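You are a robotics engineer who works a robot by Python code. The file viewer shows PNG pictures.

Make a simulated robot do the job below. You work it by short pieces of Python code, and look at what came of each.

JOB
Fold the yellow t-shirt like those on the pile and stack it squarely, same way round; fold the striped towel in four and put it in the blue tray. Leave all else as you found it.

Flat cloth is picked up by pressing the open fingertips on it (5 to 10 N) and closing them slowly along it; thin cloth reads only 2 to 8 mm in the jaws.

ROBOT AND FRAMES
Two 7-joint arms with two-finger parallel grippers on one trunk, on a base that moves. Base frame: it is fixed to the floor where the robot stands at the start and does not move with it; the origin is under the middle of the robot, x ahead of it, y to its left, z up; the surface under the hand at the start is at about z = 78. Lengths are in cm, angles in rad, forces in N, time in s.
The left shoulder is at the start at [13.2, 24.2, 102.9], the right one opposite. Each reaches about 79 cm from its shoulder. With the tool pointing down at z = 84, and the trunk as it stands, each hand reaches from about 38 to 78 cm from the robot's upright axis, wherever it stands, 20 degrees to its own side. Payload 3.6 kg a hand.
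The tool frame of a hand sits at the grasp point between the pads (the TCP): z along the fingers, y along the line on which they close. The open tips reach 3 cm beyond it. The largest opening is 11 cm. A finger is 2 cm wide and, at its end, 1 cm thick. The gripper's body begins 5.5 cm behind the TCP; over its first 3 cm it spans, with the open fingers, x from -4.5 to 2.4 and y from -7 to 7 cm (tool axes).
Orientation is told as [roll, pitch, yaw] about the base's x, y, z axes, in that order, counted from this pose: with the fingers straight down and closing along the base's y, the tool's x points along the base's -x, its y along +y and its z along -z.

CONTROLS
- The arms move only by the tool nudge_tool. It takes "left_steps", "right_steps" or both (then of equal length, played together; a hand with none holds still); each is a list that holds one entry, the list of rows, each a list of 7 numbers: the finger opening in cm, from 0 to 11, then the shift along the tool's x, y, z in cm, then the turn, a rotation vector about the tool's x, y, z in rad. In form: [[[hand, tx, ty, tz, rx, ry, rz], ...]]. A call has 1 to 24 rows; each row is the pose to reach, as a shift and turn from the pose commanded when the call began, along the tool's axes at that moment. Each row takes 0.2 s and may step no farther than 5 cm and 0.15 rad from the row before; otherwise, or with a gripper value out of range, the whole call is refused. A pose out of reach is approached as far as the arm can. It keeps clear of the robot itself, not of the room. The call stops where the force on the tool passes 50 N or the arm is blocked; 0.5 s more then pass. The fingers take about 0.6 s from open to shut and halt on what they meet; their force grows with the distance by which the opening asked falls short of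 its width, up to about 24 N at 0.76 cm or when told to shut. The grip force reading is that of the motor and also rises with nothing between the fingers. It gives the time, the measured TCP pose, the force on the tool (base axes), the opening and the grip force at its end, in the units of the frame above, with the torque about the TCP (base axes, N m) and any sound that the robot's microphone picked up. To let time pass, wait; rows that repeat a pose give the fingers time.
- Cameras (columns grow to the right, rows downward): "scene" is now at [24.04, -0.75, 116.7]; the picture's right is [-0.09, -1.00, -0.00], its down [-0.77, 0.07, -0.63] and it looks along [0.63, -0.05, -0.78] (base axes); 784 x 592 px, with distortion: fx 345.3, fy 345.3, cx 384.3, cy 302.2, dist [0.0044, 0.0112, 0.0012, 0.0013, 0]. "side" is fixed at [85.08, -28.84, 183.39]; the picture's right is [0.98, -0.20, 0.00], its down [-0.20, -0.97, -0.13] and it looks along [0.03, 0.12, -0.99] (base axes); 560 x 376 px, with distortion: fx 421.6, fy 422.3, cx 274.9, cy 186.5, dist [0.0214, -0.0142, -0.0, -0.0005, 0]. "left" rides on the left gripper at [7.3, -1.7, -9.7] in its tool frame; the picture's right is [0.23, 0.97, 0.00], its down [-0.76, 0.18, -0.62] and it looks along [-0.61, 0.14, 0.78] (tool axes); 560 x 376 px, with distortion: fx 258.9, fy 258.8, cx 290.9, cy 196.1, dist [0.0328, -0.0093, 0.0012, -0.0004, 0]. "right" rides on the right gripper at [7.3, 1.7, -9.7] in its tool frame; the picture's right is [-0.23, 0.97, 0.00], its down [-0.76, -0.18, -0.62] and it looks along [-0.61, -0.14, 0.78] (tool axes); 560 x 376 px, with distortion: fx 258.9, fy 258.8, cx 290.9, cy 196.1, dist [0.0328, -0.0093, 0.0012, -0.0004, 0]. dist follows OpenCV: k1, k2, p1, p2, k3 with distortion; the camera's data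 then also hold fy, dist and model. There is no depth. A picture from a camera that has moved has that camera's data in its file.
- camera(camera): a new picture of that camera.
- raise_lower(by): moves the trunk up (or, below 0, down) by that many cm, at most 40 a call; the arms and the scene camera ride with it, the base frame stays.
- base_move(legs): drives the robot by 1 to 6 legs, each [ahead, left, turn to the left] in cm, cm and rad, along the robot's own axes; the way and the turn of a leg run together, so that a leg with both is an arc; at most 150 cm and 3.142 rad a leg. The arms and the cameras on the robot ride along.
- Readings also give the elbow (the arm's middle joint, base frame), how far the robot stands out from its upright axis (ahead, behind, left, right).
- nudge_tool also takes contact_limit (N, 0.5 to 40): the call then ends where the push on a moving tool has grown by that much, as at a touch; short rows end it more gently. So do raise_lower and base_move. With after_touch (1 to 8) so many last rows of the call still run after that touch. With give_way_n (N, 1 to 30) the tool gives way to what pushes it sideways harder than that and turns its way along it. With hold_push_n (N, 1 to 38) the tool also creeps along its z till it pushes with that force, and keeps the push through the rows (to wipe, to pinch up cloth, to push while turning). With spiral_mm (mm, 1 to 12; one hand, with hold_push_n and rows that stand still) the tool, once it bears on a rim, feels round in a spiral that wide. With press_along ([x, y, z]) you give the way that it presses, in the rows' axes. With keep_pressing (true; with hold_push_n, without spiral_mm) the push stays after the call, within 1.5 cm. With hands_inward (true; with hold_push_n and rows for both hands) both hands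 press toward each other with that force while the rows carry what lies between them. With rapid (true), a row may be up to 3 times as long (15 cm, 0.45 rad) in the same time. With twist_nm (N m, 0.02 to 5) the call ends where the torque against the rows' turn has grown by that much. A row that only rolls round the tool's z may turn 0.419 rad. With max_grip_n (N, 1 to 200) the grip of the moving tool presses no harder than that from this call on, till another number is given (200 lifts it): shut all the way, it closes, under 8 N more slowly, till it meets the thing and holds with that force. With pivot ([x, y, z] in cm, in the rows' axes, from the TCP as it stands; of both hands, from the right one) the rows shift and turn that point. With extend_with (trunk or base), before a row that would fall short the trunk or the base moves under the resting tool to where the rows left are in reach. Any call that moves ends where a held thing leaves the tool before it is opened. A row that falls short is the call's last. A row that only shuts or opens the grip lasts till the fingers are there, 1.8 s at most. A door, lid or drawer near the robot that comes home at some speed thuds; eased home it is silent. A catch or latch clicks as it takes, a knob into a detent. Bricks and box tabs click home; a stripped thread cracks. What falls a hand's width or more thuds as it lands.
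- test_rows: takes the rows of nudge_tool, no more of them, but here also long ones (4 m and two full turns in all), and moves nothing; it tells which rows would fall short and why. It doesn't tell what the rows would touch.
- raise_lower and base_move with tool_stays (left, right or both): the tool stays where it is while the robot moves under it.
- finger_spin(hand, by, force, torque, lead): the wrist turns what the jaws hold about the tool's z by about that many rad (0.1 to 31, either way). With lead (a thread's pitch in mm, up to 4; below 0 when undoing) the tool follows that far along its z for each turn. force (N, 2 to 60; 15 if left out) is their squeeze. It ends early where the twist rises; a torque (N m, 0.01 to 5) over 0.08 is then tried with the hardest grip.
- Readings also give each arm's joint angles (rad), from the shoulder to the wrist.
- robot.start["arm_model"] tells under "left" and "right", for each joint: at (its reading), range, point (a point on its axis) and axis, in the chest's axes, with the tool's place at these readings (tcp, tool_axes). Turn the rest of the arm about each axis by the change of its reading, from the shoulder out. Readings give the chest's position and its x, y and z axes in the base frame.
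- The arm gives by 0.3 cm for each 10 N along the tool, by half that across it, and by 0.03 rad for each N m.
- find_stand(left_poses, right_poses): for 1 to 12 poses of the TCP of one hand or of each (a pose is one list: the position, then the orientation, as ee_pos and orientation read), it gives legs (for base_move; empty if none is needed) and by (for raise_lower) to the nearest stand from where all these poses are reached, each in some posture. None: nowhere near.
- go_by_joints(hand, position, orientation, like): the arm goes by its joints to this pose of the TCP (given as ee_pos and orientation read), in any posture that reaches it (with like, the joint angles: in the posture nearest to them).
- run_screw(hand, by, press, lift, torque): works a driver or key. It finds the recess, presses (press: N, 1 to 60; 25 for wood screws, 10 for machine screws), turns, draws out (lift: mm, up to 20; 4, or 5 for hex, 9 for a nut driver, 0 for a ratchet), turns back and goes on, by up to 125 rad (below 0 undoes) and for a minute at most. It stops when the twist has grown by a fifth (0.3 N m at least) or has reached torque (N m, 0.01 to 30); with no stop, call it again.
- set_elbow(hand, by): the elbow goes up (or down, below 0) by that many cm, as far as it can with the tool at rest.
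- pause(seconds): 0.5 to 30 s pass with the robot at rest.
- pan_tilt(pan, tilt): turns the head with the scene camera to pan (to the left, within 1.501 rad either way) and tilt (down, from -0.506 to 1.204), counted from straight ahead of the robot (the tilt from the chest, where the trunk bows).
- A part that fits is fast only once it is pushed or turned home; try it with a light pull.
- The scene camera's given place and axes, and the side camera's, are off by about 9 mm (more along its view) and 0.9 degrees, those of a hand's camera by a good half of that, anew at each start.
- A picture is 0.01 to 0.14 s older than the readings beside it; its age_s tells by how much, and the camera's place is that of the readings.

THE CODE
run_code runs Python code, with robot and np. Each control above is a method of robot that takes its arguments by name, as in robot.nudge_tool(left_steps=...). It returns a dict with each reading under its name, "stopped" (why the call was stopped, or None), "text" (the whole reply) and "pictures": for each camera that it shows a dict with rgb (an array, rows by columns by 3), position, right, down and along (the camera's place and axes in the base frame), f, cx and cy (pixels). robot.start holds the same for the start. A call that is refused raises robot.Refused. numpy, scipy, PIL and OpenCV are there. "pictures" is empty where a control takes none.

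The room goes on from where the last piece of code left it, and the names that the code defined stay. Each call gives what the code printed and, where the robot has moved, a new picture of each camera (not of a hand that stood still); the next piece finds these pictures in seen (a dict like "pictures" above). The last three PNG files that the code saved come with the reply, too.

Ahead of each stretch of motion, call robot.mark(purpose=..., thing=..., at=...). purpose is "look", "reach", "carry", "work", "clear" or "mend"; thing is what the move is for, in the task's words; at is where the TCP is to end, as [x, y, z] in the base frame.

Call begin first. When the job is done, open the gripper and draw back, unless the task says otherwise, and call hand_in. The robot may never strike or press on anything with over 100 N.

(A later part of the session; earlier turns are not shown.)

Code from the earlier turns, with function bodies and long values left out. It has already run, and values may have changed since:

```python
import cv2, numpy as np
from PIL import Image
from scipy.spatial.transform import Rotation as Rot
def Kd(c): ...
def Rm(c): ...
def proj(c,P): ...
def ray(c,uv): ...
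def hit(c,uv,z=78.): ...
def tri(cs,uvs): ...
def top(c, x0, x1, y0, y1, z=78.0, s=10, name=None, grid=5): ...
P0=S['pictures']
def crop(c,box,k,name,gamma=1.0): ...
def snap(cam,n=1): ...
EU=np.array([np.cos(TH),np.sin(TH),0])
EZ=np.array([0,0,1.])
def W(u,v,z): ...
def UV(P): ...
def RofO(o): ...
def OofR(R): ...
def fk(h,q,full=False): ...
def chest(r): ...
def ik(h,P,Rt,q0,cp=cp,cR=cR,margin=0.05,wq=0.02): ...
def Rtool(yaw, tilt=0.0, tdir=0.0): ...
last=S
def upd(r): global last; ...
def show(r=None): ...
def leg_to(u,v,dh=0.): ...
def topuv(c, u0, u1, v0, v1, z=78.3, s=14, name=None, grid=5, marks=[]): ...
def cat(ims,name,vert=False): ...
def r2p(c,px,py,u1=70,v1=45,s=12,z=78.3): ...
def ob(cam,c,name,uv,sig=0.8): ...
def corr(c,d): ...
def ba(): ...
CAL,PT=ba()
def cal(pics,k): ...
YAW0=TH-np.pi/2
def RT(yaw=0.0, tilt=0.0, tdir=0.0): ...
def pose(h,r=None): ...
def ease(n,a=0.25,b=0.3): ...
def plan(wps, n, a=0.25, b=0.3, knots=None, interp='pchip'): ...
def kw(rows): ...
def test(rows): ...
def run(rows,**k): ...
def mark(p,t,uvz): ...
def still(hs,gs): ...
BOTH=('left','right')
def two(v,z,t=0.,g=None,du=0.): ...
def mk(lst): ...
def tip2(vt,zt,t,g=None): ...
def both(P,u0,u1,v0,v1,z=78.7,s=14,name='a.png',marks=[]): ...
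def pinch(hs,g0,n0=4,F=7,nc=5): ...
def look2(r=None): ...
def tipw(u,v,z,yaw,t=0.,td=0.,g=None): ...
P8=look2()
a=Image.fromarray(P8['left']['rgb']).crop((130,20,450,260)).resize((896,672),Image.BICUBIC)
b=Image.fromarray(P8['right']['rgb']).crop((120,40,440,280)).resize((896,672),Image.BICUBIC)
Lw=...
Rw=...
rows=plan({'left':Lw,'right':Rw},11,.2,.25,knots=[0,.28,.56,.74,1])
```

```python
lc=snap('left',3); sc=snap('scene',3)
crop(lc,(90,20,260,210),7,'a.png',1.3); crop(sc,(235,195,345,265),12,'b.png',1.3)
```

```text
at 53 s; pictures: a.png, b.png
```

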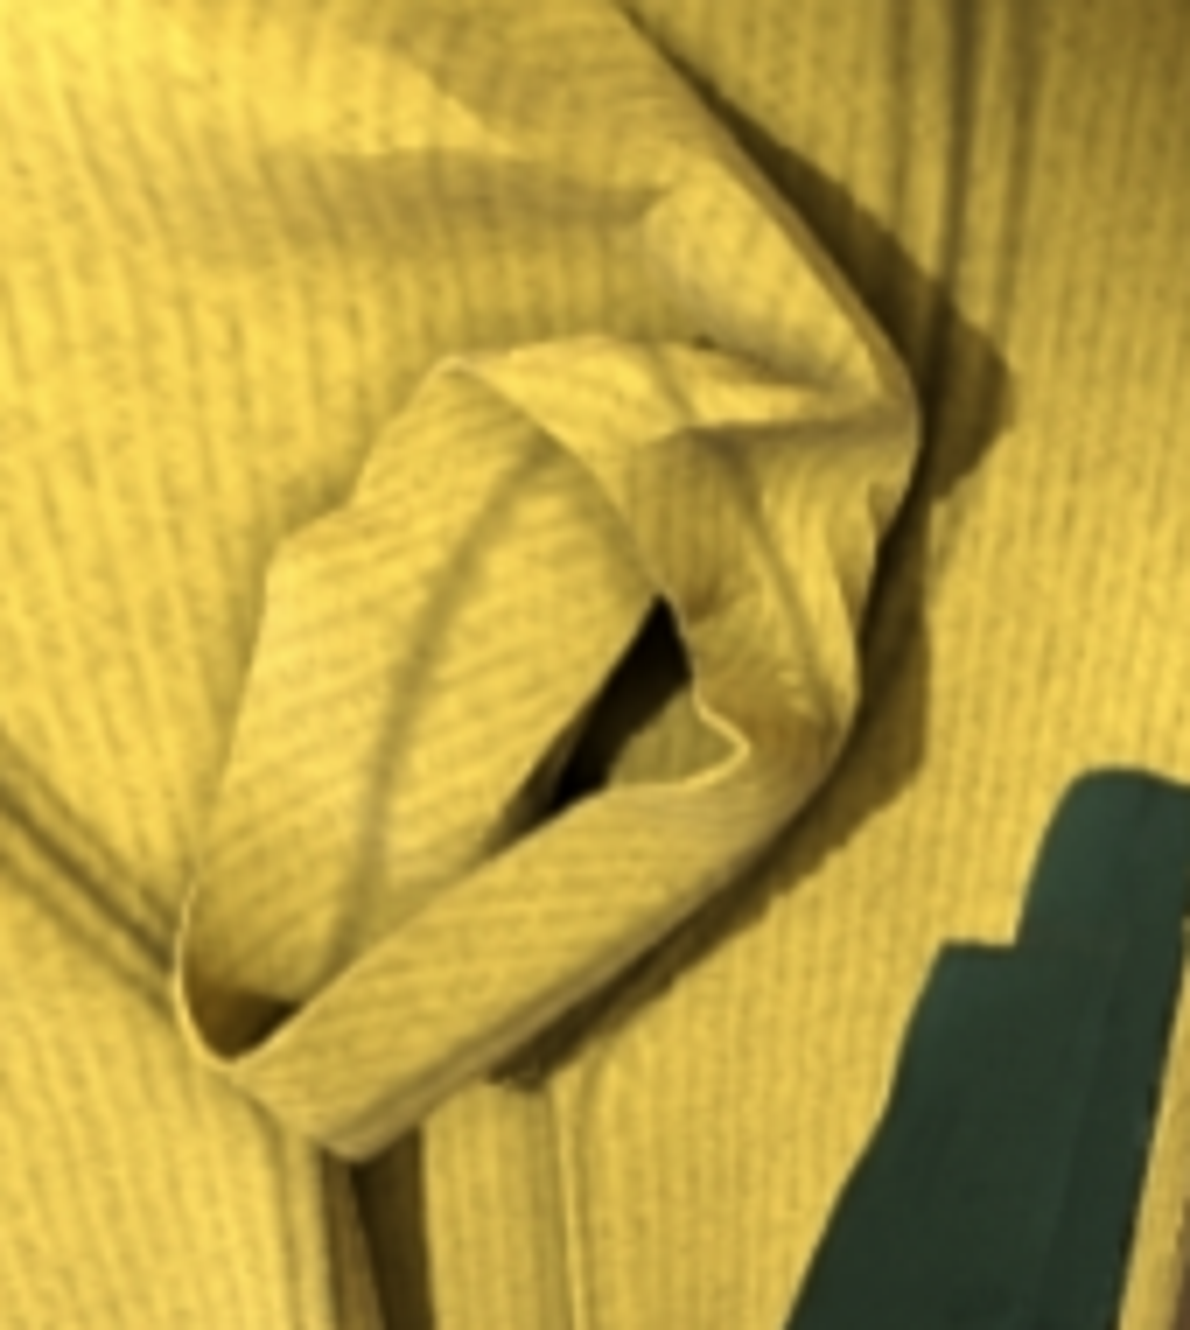

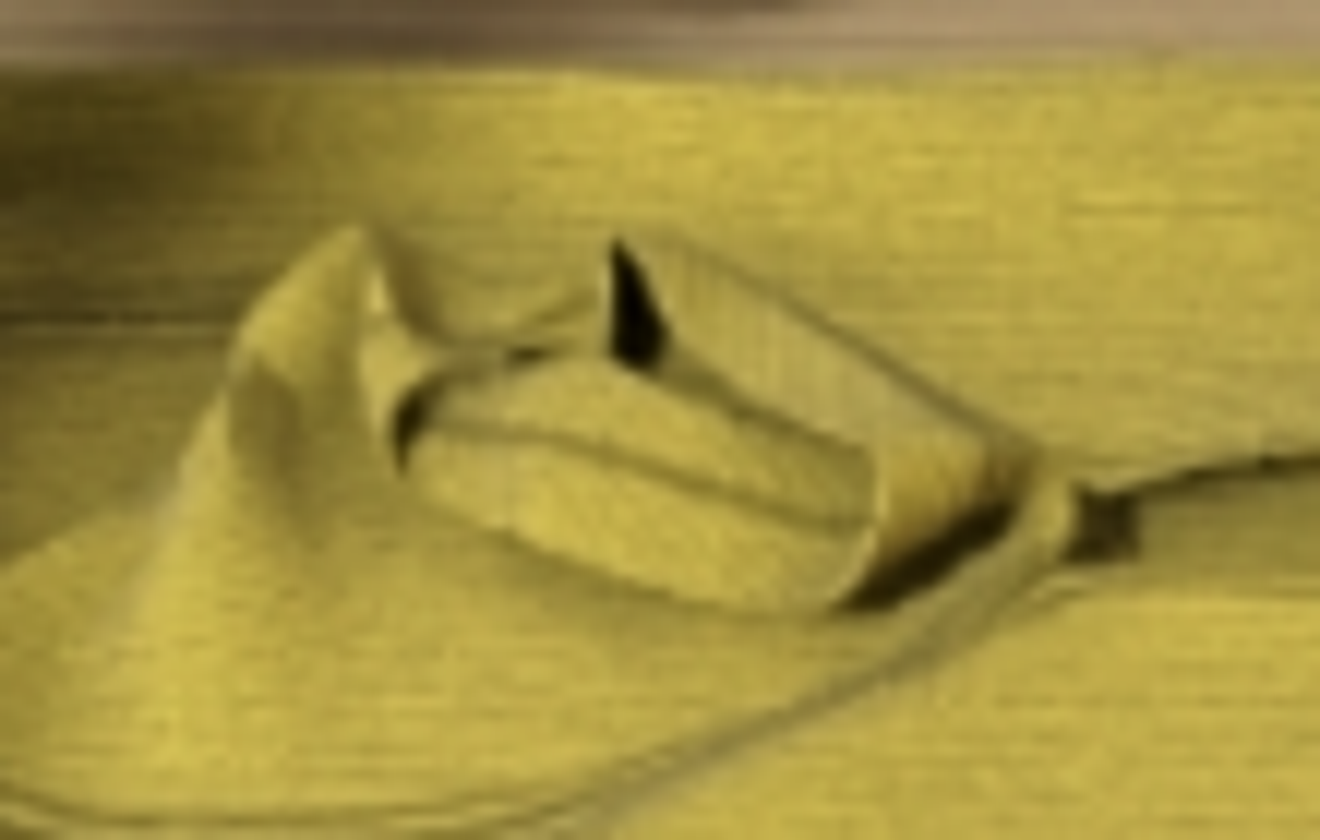

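```python
lcc=corr(lc,CAL['left']); scc=corr(sc,CAL['scene'])
def T2(a,b):
    P,e=tri([lcc,scc],[(90+a[0]/7-.43,20+a[1]/7-.43),(235+b[0]/12-.46,195+b[1]/12-.46)]); return UV(P)[0].round(1),round(e[0],2)
for k,(a,b) in {'tip':((455,362),(415,390)),'lowcorner':((230,1065),(872,470)),'kink':((745,745),(617,240)),'peak':((915,415),(357,230)),'inneredge':((275,548),(500,528)),'foldend':((350,1160),(1000,460)),'lipmid':((560,800),(680,350))}.items(): print(k,T2(a,b))
cat([topuv(lcc,33,53,26,46,z=80.3,s=40,grid=1),topuv(scc,33,53,26,46,z=80.3,s=40,grid=1)],'a.png')
```

```text
tip (array([45.5, 34.8, 80.6]), 0.56)
lowcorner (array([38.9, 32. , 81.6]), 0.09)
kink (array([42.7, 37.1, 81.3]), 0.21)
peak (array([46.3, 38.5, 80.7]), 0.03)
inneredge (array([43.9, 32.9, 80.2]), 0.08)
foldend (array([37.4, 32.8, 81.1]), 0.02)
lipmid (array([41.8, 35.3, 80.9]), 0.17)
at 53 s; pictures: a.png
```

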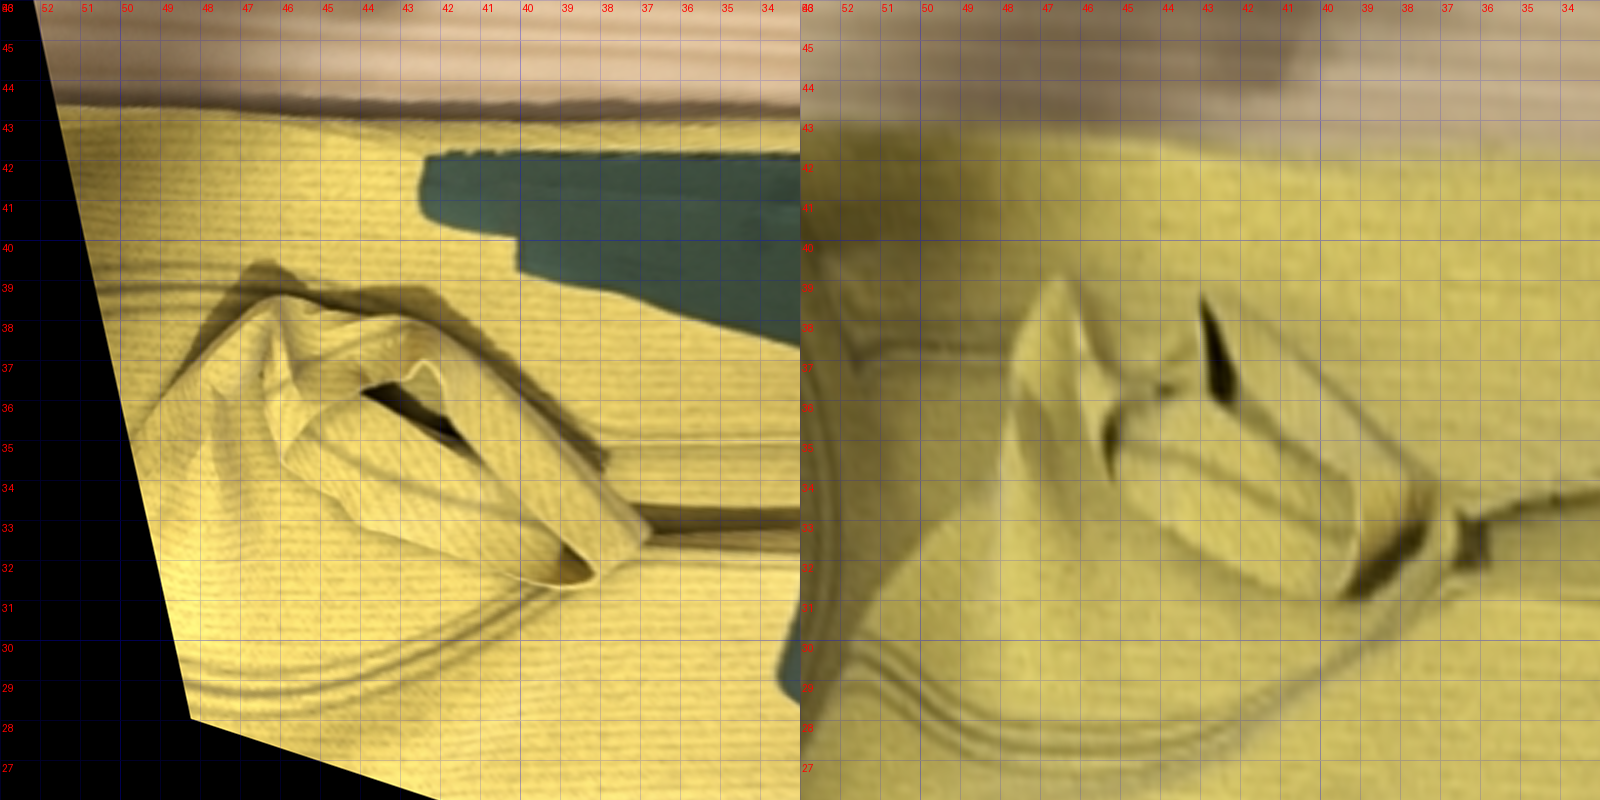

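```python
Lw=[tipw(44.2,32.5,83.5,-45,7,-25,4.5),tipw(43.9,30.6,79.3,-35,3,-35,4.5)]
rows=plan({'left':Lw},11,.2,.35)
if 'every' in test(rows):
    mark('mend','yellow t-shirt',Lw[-1][0]); r=run(rows); show()
```

```text
every row is in reach
["left joints allow a turn about the tool's z of: [4.363, -2.618]"]
t 55.9 stopped: None
  left uvz [43.94 30.39 82.27] o [-0.009, -0.049, -2.124] F [0.2, -0.4, 0.3] open 4.53 grip 0.1 q [1.876, 0.436, -1.599, 1.374, 2.115, -1.792, 0.881] elb [ 66.  10. 102.]
  right uvz [ 9.32 34.78 91.08] o [-0.056, 0.002, 0.058] F [-0.1, 0.1, -0.8] open 4.46 grip 0.0 q [1.887, 0.506, -1.306, 1.176, 2.21, -2.208, -0.136] elb [ -6.  10. 103.]
  base uv [ 30.6 -32.3] hd 0.011 out [72.0, 30.0, 41.0, 44.0]
at 56 s; pictures: scene, left, side
```

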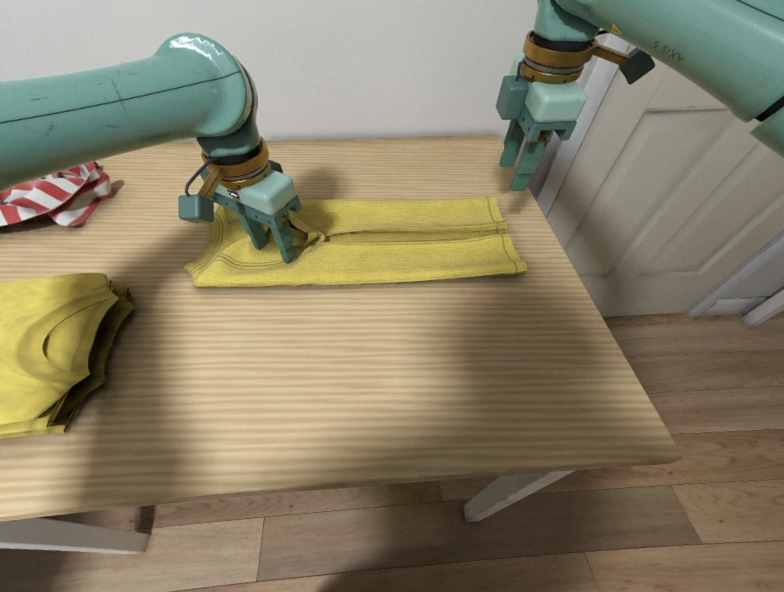

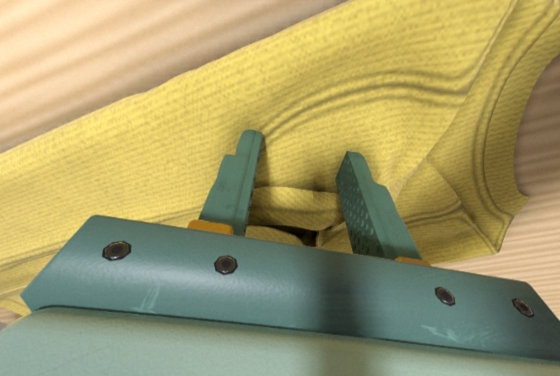

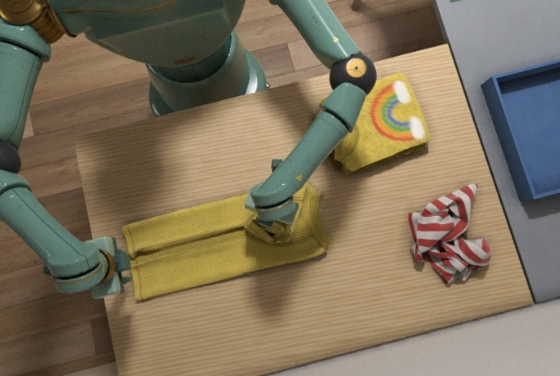

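```python
Lw=[tipw(42.9,34.5,79.35,-35,7,-35,4.5),tipw(41.9,38.6,79.55,-35,12,-35,4.5),tipw(41.2,41.3,81.0,-35,16,-35,4.5),tipw(40.5,41,88,-35,16,-35,4.5)]
rows=plan({'left':Lw},12,.15,.2,knots=[0,.27,.55,.75,1])
if 'every' in test(rows):
    mark('mend','yellow t-shirt',Lw[1][0]); r=run(rows); show()
    P10=look2(); both(P10,0,62,15,50,z=79.4)
    crop(P10['scene'],(170,175,560,315),4,'b.png')
```

```text
every row is in reach
["left joints allow a turn about the tool's z of: [3.665, -2.793]"]
t 59.0 stopped: None
  left uvz [40.86 40.35 90.92] o [0.002, -0.283, -2.133] F [0.1, -0.3, -0.2] open 4.53 grip 0.0 q [1.955, 0.215, -1.45, 0.887, 2.046, -1.719, 0.574] elb [ 59.  12. 105.]
  right uvz [ 9.31 34.79 91.05] o [-0.056, 0.002, 0.058] F [-0.1, 0.0, -0.3] open 4.46 grip 0.0 q [1.887, 0.506, -1.306, 1.176, 2.208, -2.208, -0.136] elb [ -6.  10. 103.]
  base uv [ 30.6 -32.3] hd 0.011 out [77.0, 30.0, 35.0, 44.0]
at 59 s; pictures: scene, left, side, a.png, b.png
```

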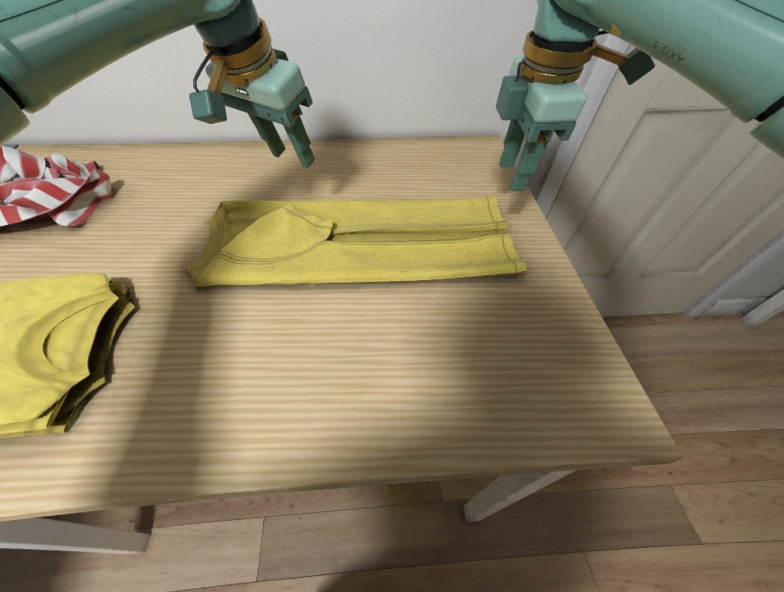

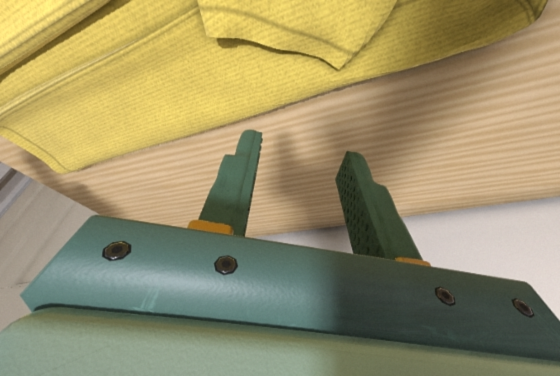

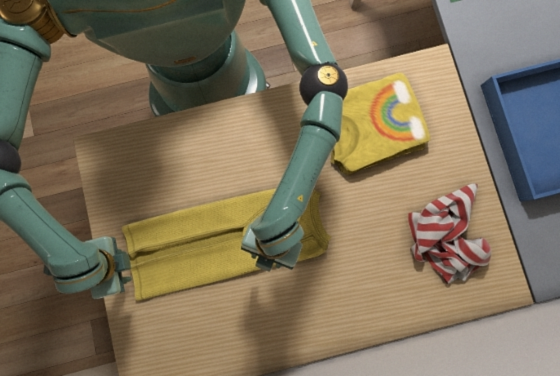

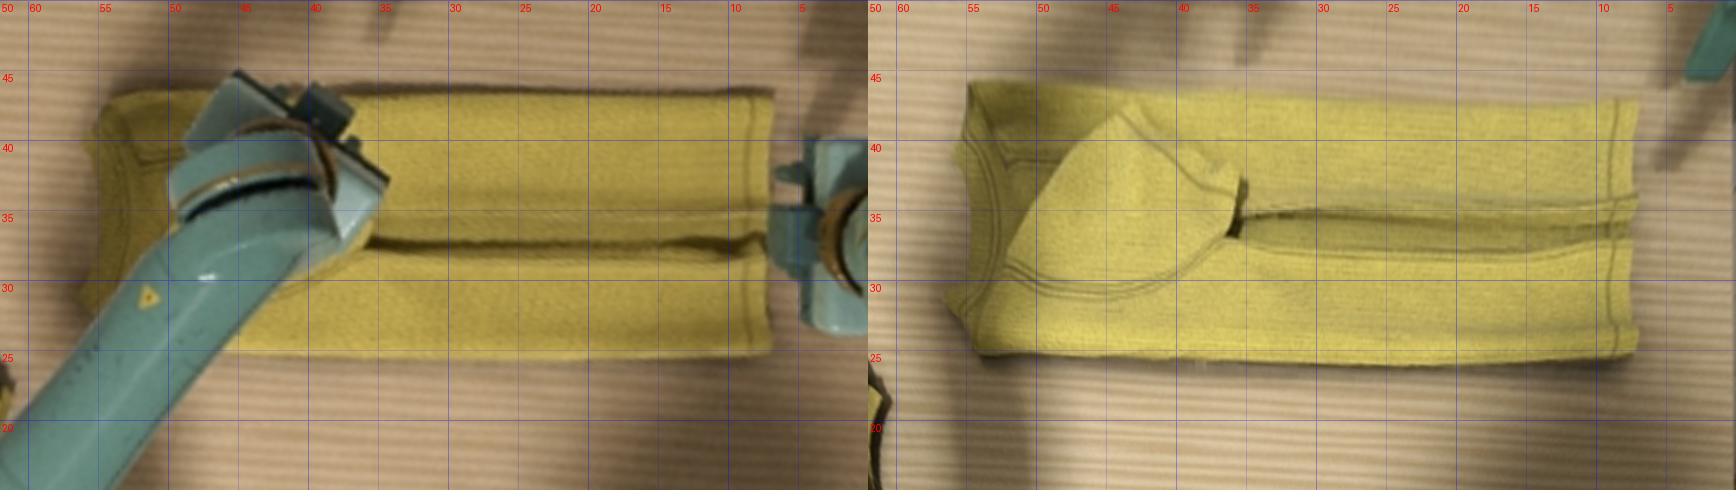

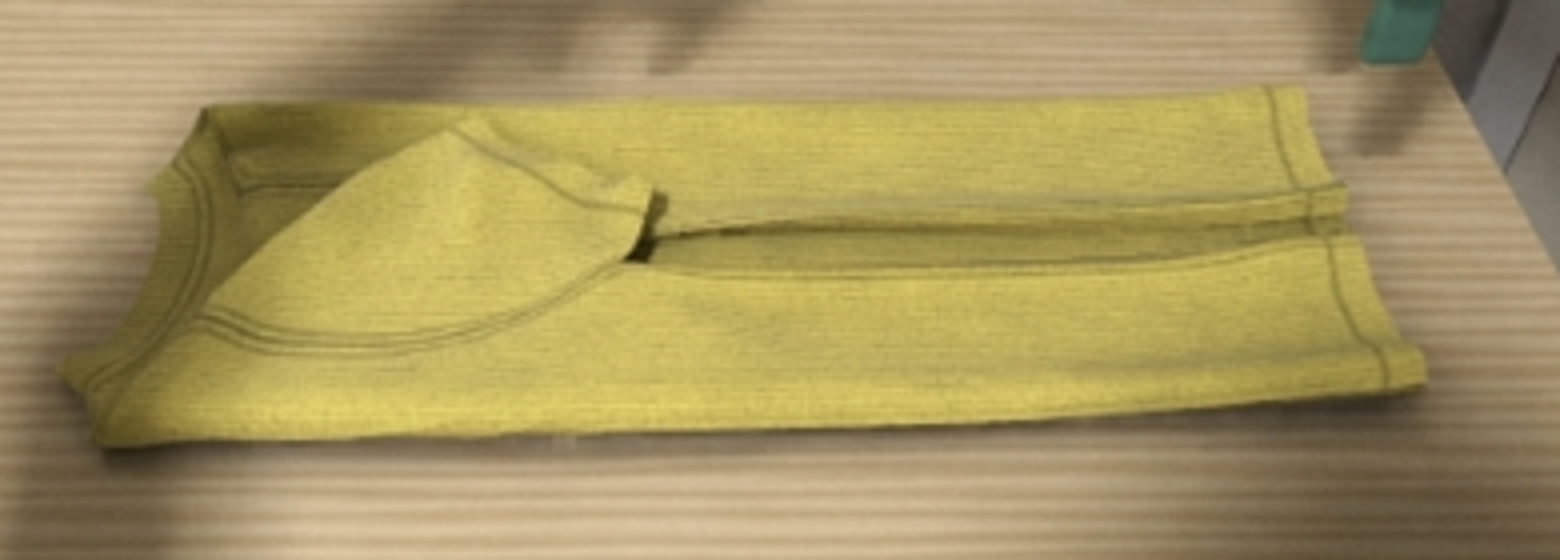

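```python
def vtest(base,seq,pr=True):
    # seq: {hand:[(uvz,R,g),...]} as if the base stood at base=(u,v,deg)
    x,y,a=last['robot x, y, heading']; b=W(base[0],base[1],0); ab=YAW0+np.radians(base[2])
    Rz=Rot.from_euler('z',a-ab).as_matrix(); rows={}
    for h,w in seq.items():
        p0,r0=pose(h); rows[h]=[]
        for p,R,g in w:
            P=Rz@(W(*p)-b)+[x,y,0]; Rr=Rz@R
            rows[h].append([float(g if g is not None else 0)]+[float(t) for t in r0.T@(P-p0)]+[float(t) for t in Rot.from_matrix(r0.T@Rr).as_rotvec()])
    try: t=robot.test_rows(**kw(rows))['text']
    except robot.Refused as e: t='REFUSED '+str(e)
    if pr: print(base,t[:420])
    return t
for base in[(30,-26,-30),(28,-26,-20),(32,-24,-35)]:
    for ly,tn in((-180,8),(-180,15),(0,20)):
        print('left yaw',ly,'near tilt',tn,end=' ')
        vtest(base,{'left':[tipw(9,42,86,-65+(ly+65)/2,0,0,4),tipw(9.5,40.2,82,ly,0,0,4),tipw(9.5,40.2,78.2,ly,0,0,4)],'right':[tipw(-8,20,86,30,tn,0,4),tipw(9.5,27.7,82,0,tn,0,4),tipw(9.5,27.7,78.2,0,tn,0,4)]})
```

```text
left yaw -180 near tilt 8 (30, -26, -30) every row is in reach
left yaw -180 near tilt 15 (30, -26, -30) every row is in reach
left yaw 0 near tilt 20 (30, -26, -30) every row is in reach
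left yaw -180 near tilt 8 (28, -26, -20) every row is in reach
left yaw -180 near tilt 15 (28, -26, -20) every row is in reach
left yaw 0 near tilt 20 (28, -26, -20) every row is in reach
left yaw -180 near tilt 8 (32, -24, -35) every row is in reach
left yaw -180 near tilt 15 (32, -24, -35) every row is in reach
left yaw 0 near tilt 20 (32, -24, -35) every row is in reach
at 59 s; pictures: scene, side
```

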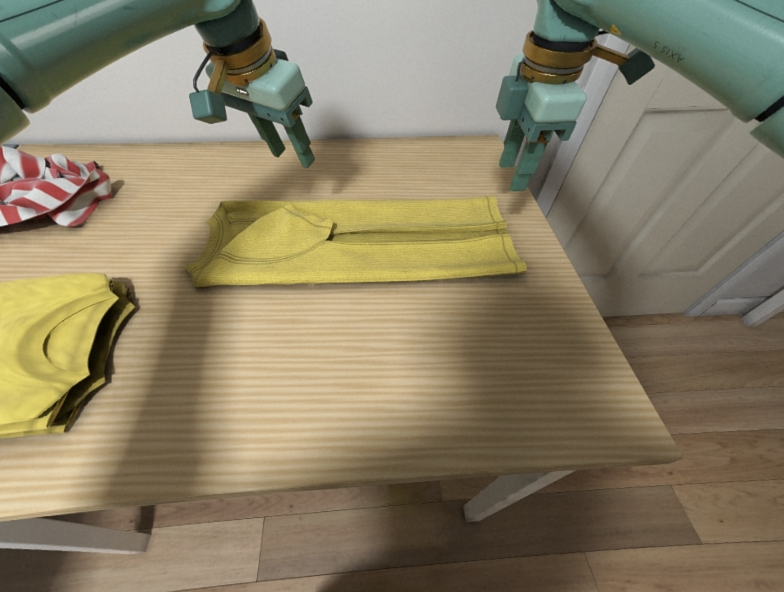

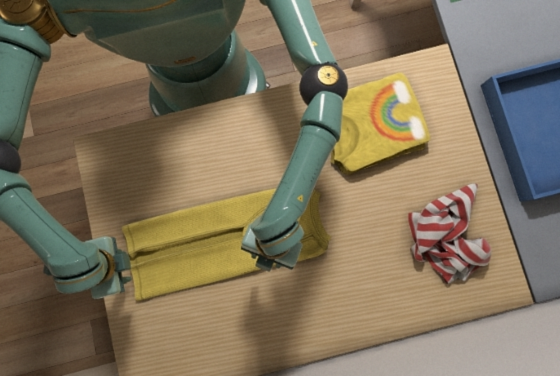

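```python
base=(30,-26,-30)
for vn,tn in((36,0),(31,0),(27.7,0)):
    print(vn,end=' ');vtest(base,{'left':[tipw(9,42,86,-120,0,0,4),tipw(9.5,40.2,78.2,-180,0,0,4)],'right':[tipw(-8,20,86,30,tn,0,4),tipw(9.5,vn,78.2,0,tn,0,4)]})
def RT2(yaw,tv=0.,tu=0.):
    # fingers lean toward +v by tv, then toward +u by tu (degrees)
    return Rot.from_rotvec(np.cross(-EZ,EU)*np.radians(tu)).as_matrix()@RT(yaw,tv,0)
def tip3(u,v,z,yaw,tv=0.,tu=0.,g=None):
    R=RT2(yaw,tv,tu); P=W(u,v,z)-3*R[:,2]; return (tuple(UV(P)[0]),R,g)
print(UV(W(0,0,0)+RT2(0,0,30)[:,2]))
def pair(u,z,tu=0.,g=None,vf=40.2,vn=27.7,tn=5,du=0.): return tip3(u+du,vf,z,-180,0,tu,g),tip3(u-du,vn,z,0,tn,tu,g)
for base in[(30,-26,-30),(28,-26,-20),(24,-26,-20),(30,-22,-20),(22,-24,-10)]:
    vtest(base,mk([(tipw(9,42,86,-120,0,0,4),tipw(-8,20,86,30,0,0,4)),pair(9.5,78.2),pair(14,88),pair(20,94),pair(26,96),pair(32,96),pair(38,96),pair(44,96)]))
```

```text
36 (30, -26, -30) left hand would fall short: row 2 (row 2: the arm would meet the other arm; short by 1.4 cm and 0.192 rad; another posture of the arm reaches the last pose; with extend_with the robot looks for a place from which the rows are in reach)
right hand would fall short: row 2 (row 2: the arm would meet the other arm; short by 6.2 cm and 0.14 rad; no clear posture reaches the last pose from here; it does with the base 10.0 
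31 (30, -26, -30) every row is in reach
27.7 (30, -26, -30) every row is in reach
[[ 5.00000000e-01  2.26768209e-16 -8.66025404e-01]]
(30, -26, -30) right hand would fall short: row 5, 6, 7, 8 (row 5: joint 2 at its end (1 is at the shoulder); short by 5.6 cm and 0.0 rad; no clear posture reaches the last pose from here; it does with the base 0.0 cm ahead and 20.0 to the left and the trunk moved by -15.0; with extend_with the robot looks for a place from which the rows are in reach)
(28, -26, -20) right hand would fall short: row 6, 7, 8 (row 6: joint 2 at its end (1 is at the shoulder); short by 3.8 cm and 0.0 rad; no clear posture reaches the last pose from here; it does with the base 0.0 cm ahead and 20.0 to the left; with extend_with the robot looks for a place from which the rows are in reach)
(24, -26, -20) right hand would fall short: row 5, 6, 7, 8 (row 5: joint 2 at its end (1 is at the shoulder); short by 1.8 cm and 0.0 rad; no clear posture reaches the last pose from here; it does with the base 0.0 cm ahead and 20.0 to the left; with extend_with the robot looks for a place from which the rows are in reach)
(30, -22, -20) right hand would fall short: row 7, 8 (row 7: joint 2 at its end (1 is at the shoulder); short by 4.9 cm and 0.0 rad; no clear posture reaches the last pose from here; it does with the base 0.0 cm ahead and 10.0 to the left and the trunk moved by 15.0; with extend_with the robot looks for a place from which the rows are in reach)
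(22, -24, -10) right hand would fall short: row 7, 8 (row 7: joint 2 at its end (1 is at the shoulder); short by 6.1 cm and 0.0 rad; no clear posture reaches the last pose from here; it does with the base 14.1 cm ahead and 14.1 to the left; with extend_with the robot looks for a place from which the rows are in reach)
at 59 s; pictures: scene, side
```

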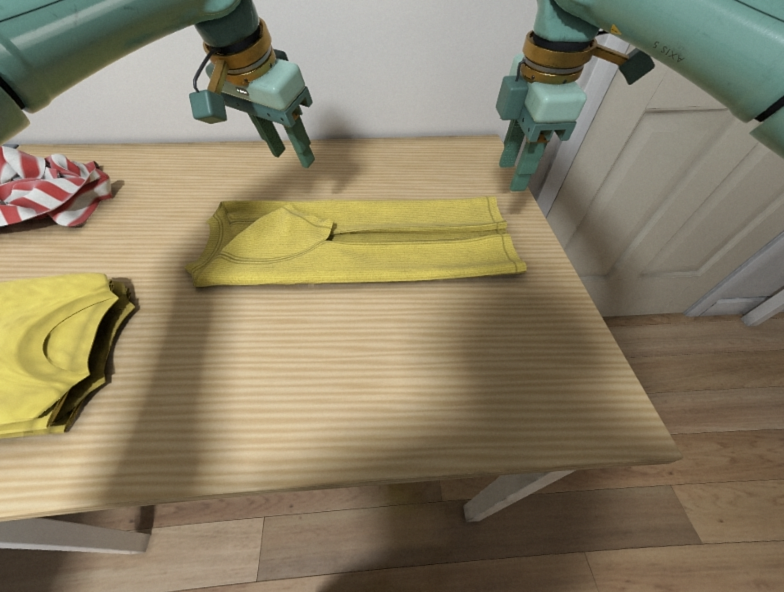

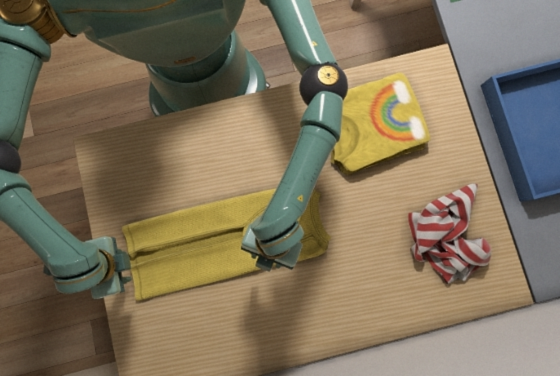

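```python
def pair(u,z,tu=0.,g=None,vf=40.2,vn=27.7,tn=0,du=0.): return tip3(u+du,vf,z,-180,0,tu,g),tip3(u-du,vn,z,0,tn,tu,g)
for b in[(30,-25,-20),(32,-25,-20),(30,-25,-15)]:
    vtest(b,mk([(tipw(9,42,86,-120,0,0,4),tipw(-8,20,86,30,0,0,4)),pair(9.5,82),pair(9.5,78.2),pair(11,84),pair(17,91.5)]))
    b2=(b[0]+25,b[1],b[2])
    vtest(b2,mk([(tipw(34,42,86,-120,0,0,4),tipw(17,20,86,30,0,0,4)),pair(42,91.5),pair(47,86,-8),pair(51.3,81,-15),pair(57,81,5),pair(57,87,8),pair(34,87),pair(34,79)]))
```

```text
(30, -25, -20) left hand would fall short: row 1 (row 1: the arm is stretched; short by 0.7 cm and 0.105 rad; another posture of the arm reaches the last pose; with extend_with the robot looks for a place from which the rows are in reach)
(55, -25, -20) left hand would fall short: row 1 (row 1: the arm is stretched; short by 0.7 cm and 0.105 rad; another posture of the arm reaches the last pose; with extend_with the robot looks for a place from which the rows are in reach)
right hand would fall short: row 4, 5 (row 4: joint 2 at its end (1 is at the shoulder); short by 1.2 cm and 0.017 rad; another posture of the arm reaches the last pose; with extend_with the robot
(32, -25, -20) left hand would fall short: row 1, 2 (row 1: the arm is stretched; short by 2.8 cm and 0.367 rad; another posture of the arm reaches the last pose; with extend_with the robot looks for a place from which the rows are in reach)
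(57, -25, -20) left hand would fall short: row 1, 2, 7, 8 (row 1: the arm is stretched; short by 2.8 cm and 0.367 rad; the last pose is in reach with the trunk moved by -5.0 cm; with extend_with the robot looks for a place from which the rows are in reach)
(30, -25, -15) left hand would fall short: row 1, 2, 3, 4 (row 1: the arm is stretched; short by 5.3 cm and 0.524 rad; another posture of the arm reaches the last pose; with extend_with the robot looks for a place from which the rows are in reach)
(55, -25, -15) left hand would fall short: row 1, 2, 7, 8 (row 1: the arm is stretched; short by 5.3 cm and 0.524 rad; the last pose is in reach with the trunk moved by -5.0 cm; with extend_with the robot looks for a place from which the rows are in reach)
at 59 s; pictures: scene, side
```

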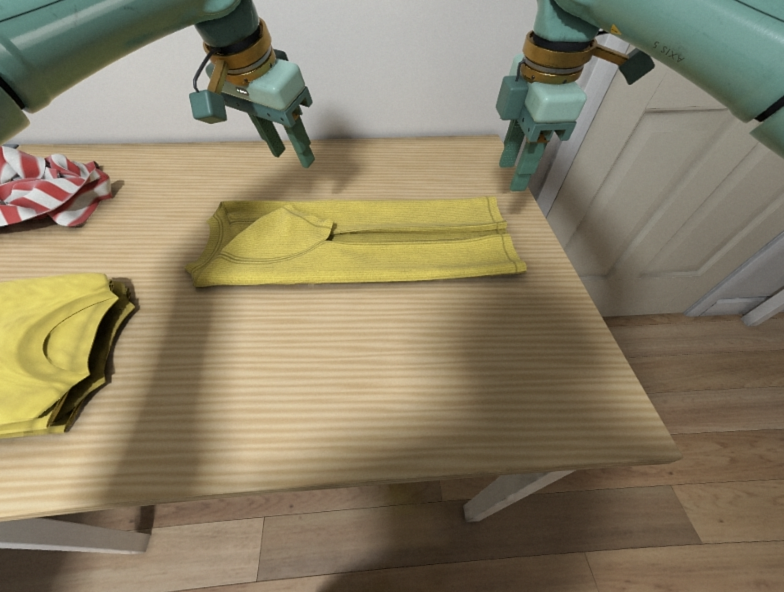

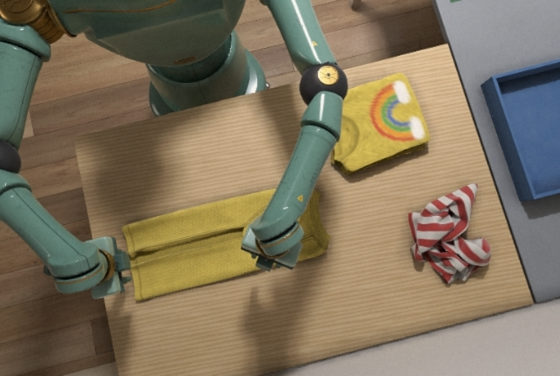

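```python
a=Image.fromarray(P0['side']['rgb']).crop((0,130,120,290)).resize((720,960),Image.BICUBIC)
b=Image.fromarray(P10['side']['rgb']).crop((100,0,280,130)).resize((1080,780),Image.BICUBIC)
cat([a,b],'a.png')
s0=cal(P0,'side')
for z in(40,50,60,70,78,90,100):
    print(z,hit(s0,[(8,200),(36,207)],z)[:,0].round(1),(UV(hit(s0,[(160,65),(195,72),(190,50)],z))[:,1]+32.3).round(1))
```

```text
40 [-2.7  6.3] [-0.9  4.6 -3.8]
50 [ 3.4 11.8] [4.  9.2 1.3]
60 [ 9.5 17.3] [ 9.  13.8  6.5]
70 [15.6 22.8] [14.  18.4 11.7]
78 [20.5 27.2] [18.  22.1 15.8]
90 [27.8 33.7] [23.9 27.6 22.1]
100 [33.9 39.2] [28.9 32.2 27.2]
at 59 s; pictures: a.png
```

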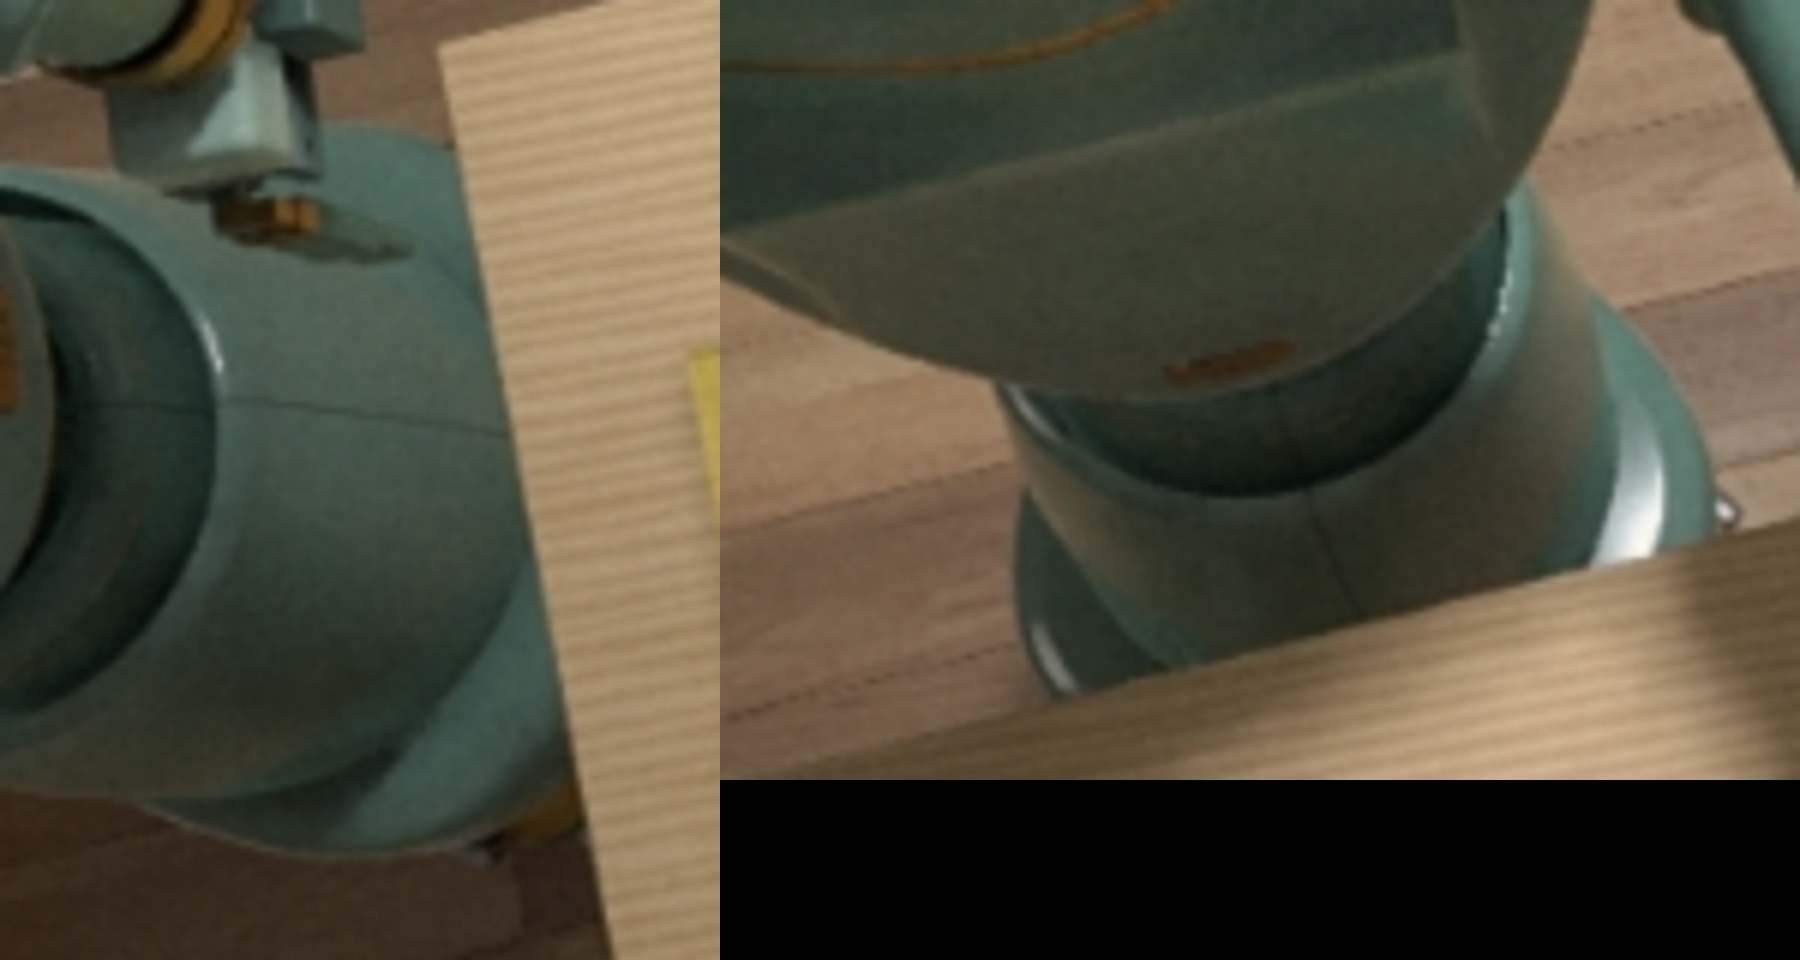

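```python
def pair(u,z,tu=0.,g=None,vf=40.2,vn=27.7,tn=4,tf=2,du=0.): return tip3(u+du,vf,z,-180,tf,tu,g),tip3(u-du,vn,z,0,tn,tu,g)
b=(29,-25.5,-20)
t1=vtest(b,mk([(tipw(12,40,86,-120,0,0,4),tipw(-8,20,86,30,0,0,4)),pair(9.5,82),pair(9.5,78.2),pair(11,84),pair(16,91)]))
t2=vtest((55,-25.5,-20),mk([(tipw(38,40,86,-120,0,0,4),tipw(17,20,86,30,0,0,4)),pair(42,91),pair(47,86,-8),pair(51.3,81,-15),pair(57,81,5),pair(57,87,8),pair(34,87),pair(34,79)]))
if 'every' in t1 and 'every' in t2:
    mark('reach','yellow t-shirt',(9.5,40.2,82))
    lg=leg_to(29,-25.5,np.radians(-20)); print(lg)
    r=upd(robot.base_move(legs=[lg])); show(); print(r['text'][-120:])
```

```text
(29, -25.5, -20) every row is in reach
(55, -25.5, -20) right hand would fall short: row 4 (row 4: joint 2 at its end (1 is at the shoulder); short by 0.5 cm and 0.0 rad; another posture of the arm reaches the last pose; with extend_with the robot looks for a place from which the rows are in reach)
at 59 s; pictures: scene, side
```

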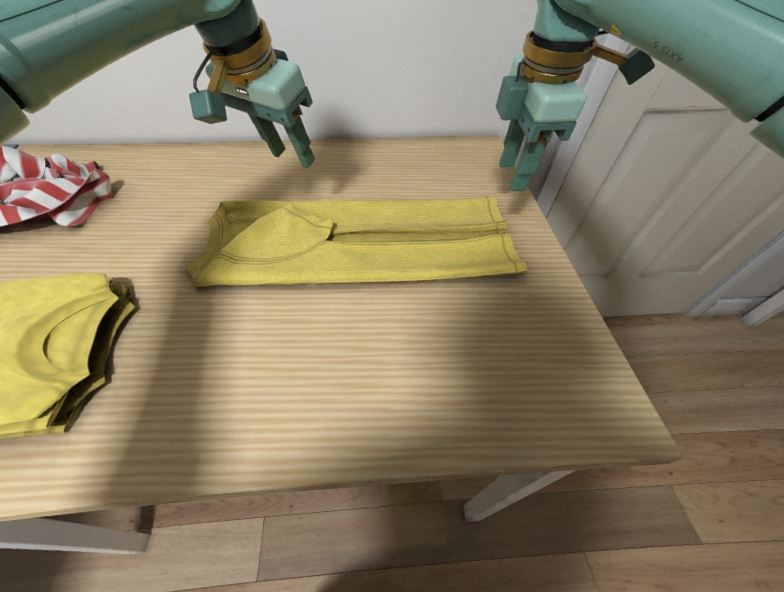

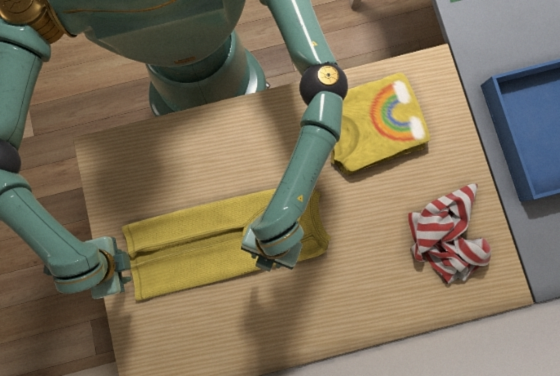

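```python
mark('reach','yellow t-shirt',(9.5,40.2,83.5))
lg=leg_to(29,-25.5,np.radians(-20)); print(lg)
r=upd(robot.base_move(legs=[lg])); show(); print(r['text'][-120:])
a,b=pair(9.9,81.0,0,4.0)
rows=plan({'left':[a],'right':[b]},19,.15,.2)
if r['stopped'] is None and 'every' in test(rows):
    r=run(rows); show()
```

```text
[7.062043292692484, -0.4706075881323248, -0.3598843057559413]
t 61.3 stopped: None
  left uvz [12.99 46.16 90.97] o [0.002, -0.283, -2.492] F [0.0, -0.5, 0.2] open 4.53 grip 0.0 q [1.957, 0.216, -1.45, 0.888, 2.046, -1.721, 0.576] elb [ 40.  26. 105.]
  right uvz [-14.63  29.86  91.07] o [-0.056, 0.002, -0.302] F [0.0, -0.2, -0.3] open 4.46 grip 0.1 q [1.887, 0.506, -1.306, 1.176, 2.208, -2.208, -0.136] elb [-20.   1. 103.]
  base uv [ 29.1 -25.7] hd -0.35 out [77.0, 32.0, 35.0, 44.0]
xes: [[-0.2786, -0.9071, -0.3154], [0.9559, -0.2937, 0.0003], [-0.0929, -0.3015, 0.9489]]
head pan, tilt: [-0.087, 0.89]
every row is in reach
["left joints allow a turn about the tool's z of: [1.571, -4.538]", "right joints allow a turn about the tool's z of: [2.094, -4.887]"]
t 65.4 stopped: None
  left uvz [ 9.92 40.09 83.99] o [-0.001, 0.033, 1.625] F [0.3, -0.2, 0.0] open 4.21 grip 0.0 q [1.787, 0.003, -1.29, 0.773, 1.96, -2.061, -1.36] elb [ 34.  24. 100.]
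  right uvz [ 9.97 27.49 84.02] o [0.002, -0.07, -1.515] F [-0.2, 0.2, -0.6] open 4.16 grip 0.1 q [1.957, 0.19, -1.653, 1.491, 2.131, -1.763, 1.491] elb [-12.   7. 105.]
  base uv [ 29.1 -25.7] hd -0.35 out [77.0, 32.0, 30.0, 33.0]
at 65 s; pictures: scene, right, left, side
```

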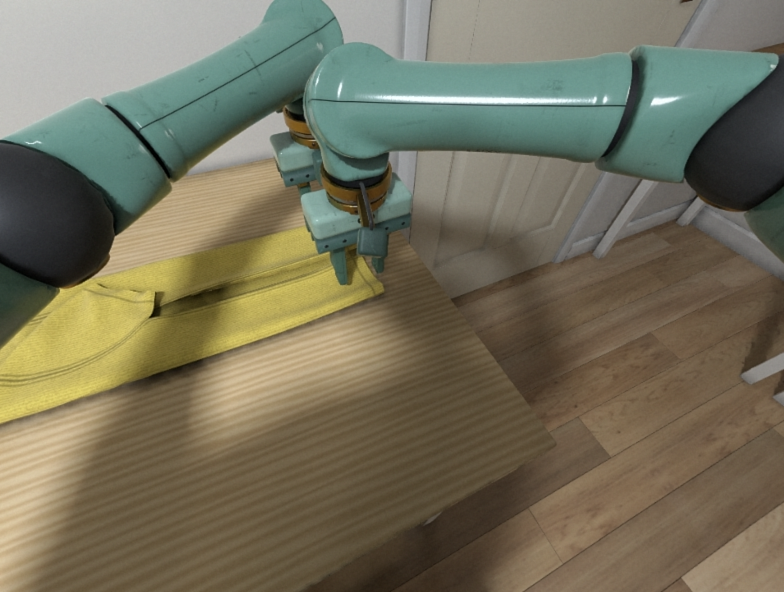

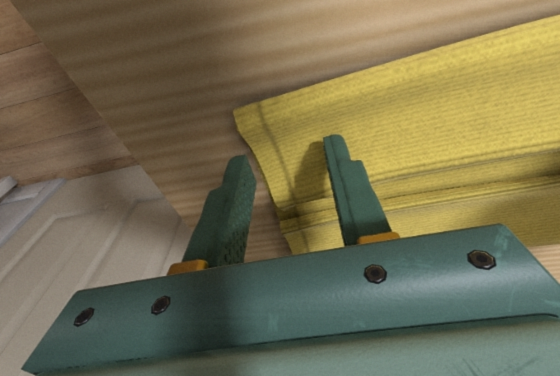

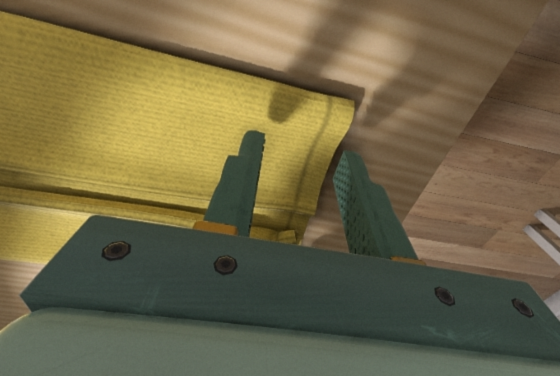

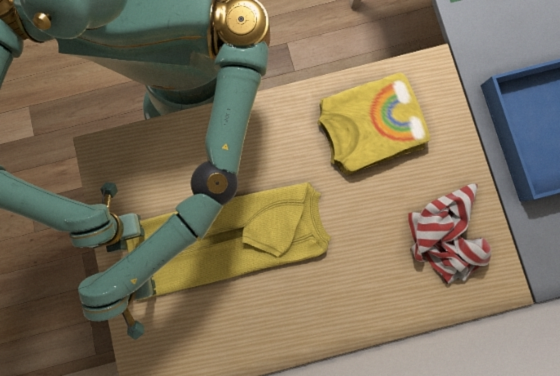

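```python
P11=dict(seen)
mk_=[(7.9,40.2),(11.9,40.2),(7.9,27.7),(11.9,27.7)]
cat([topuv(cal(P11,'side'),25,62,20,48,z=79.3,s=24),topuv(cal(P11,'left'),2,20,20,48,z=79.0,s=24,marks=mk_),topuv(cal(P11,'right'),2,20,20,48,z=79.0,s=24,marks=mk_)],'a.png')
```

```text
at 65 s; pictures: a.png
```

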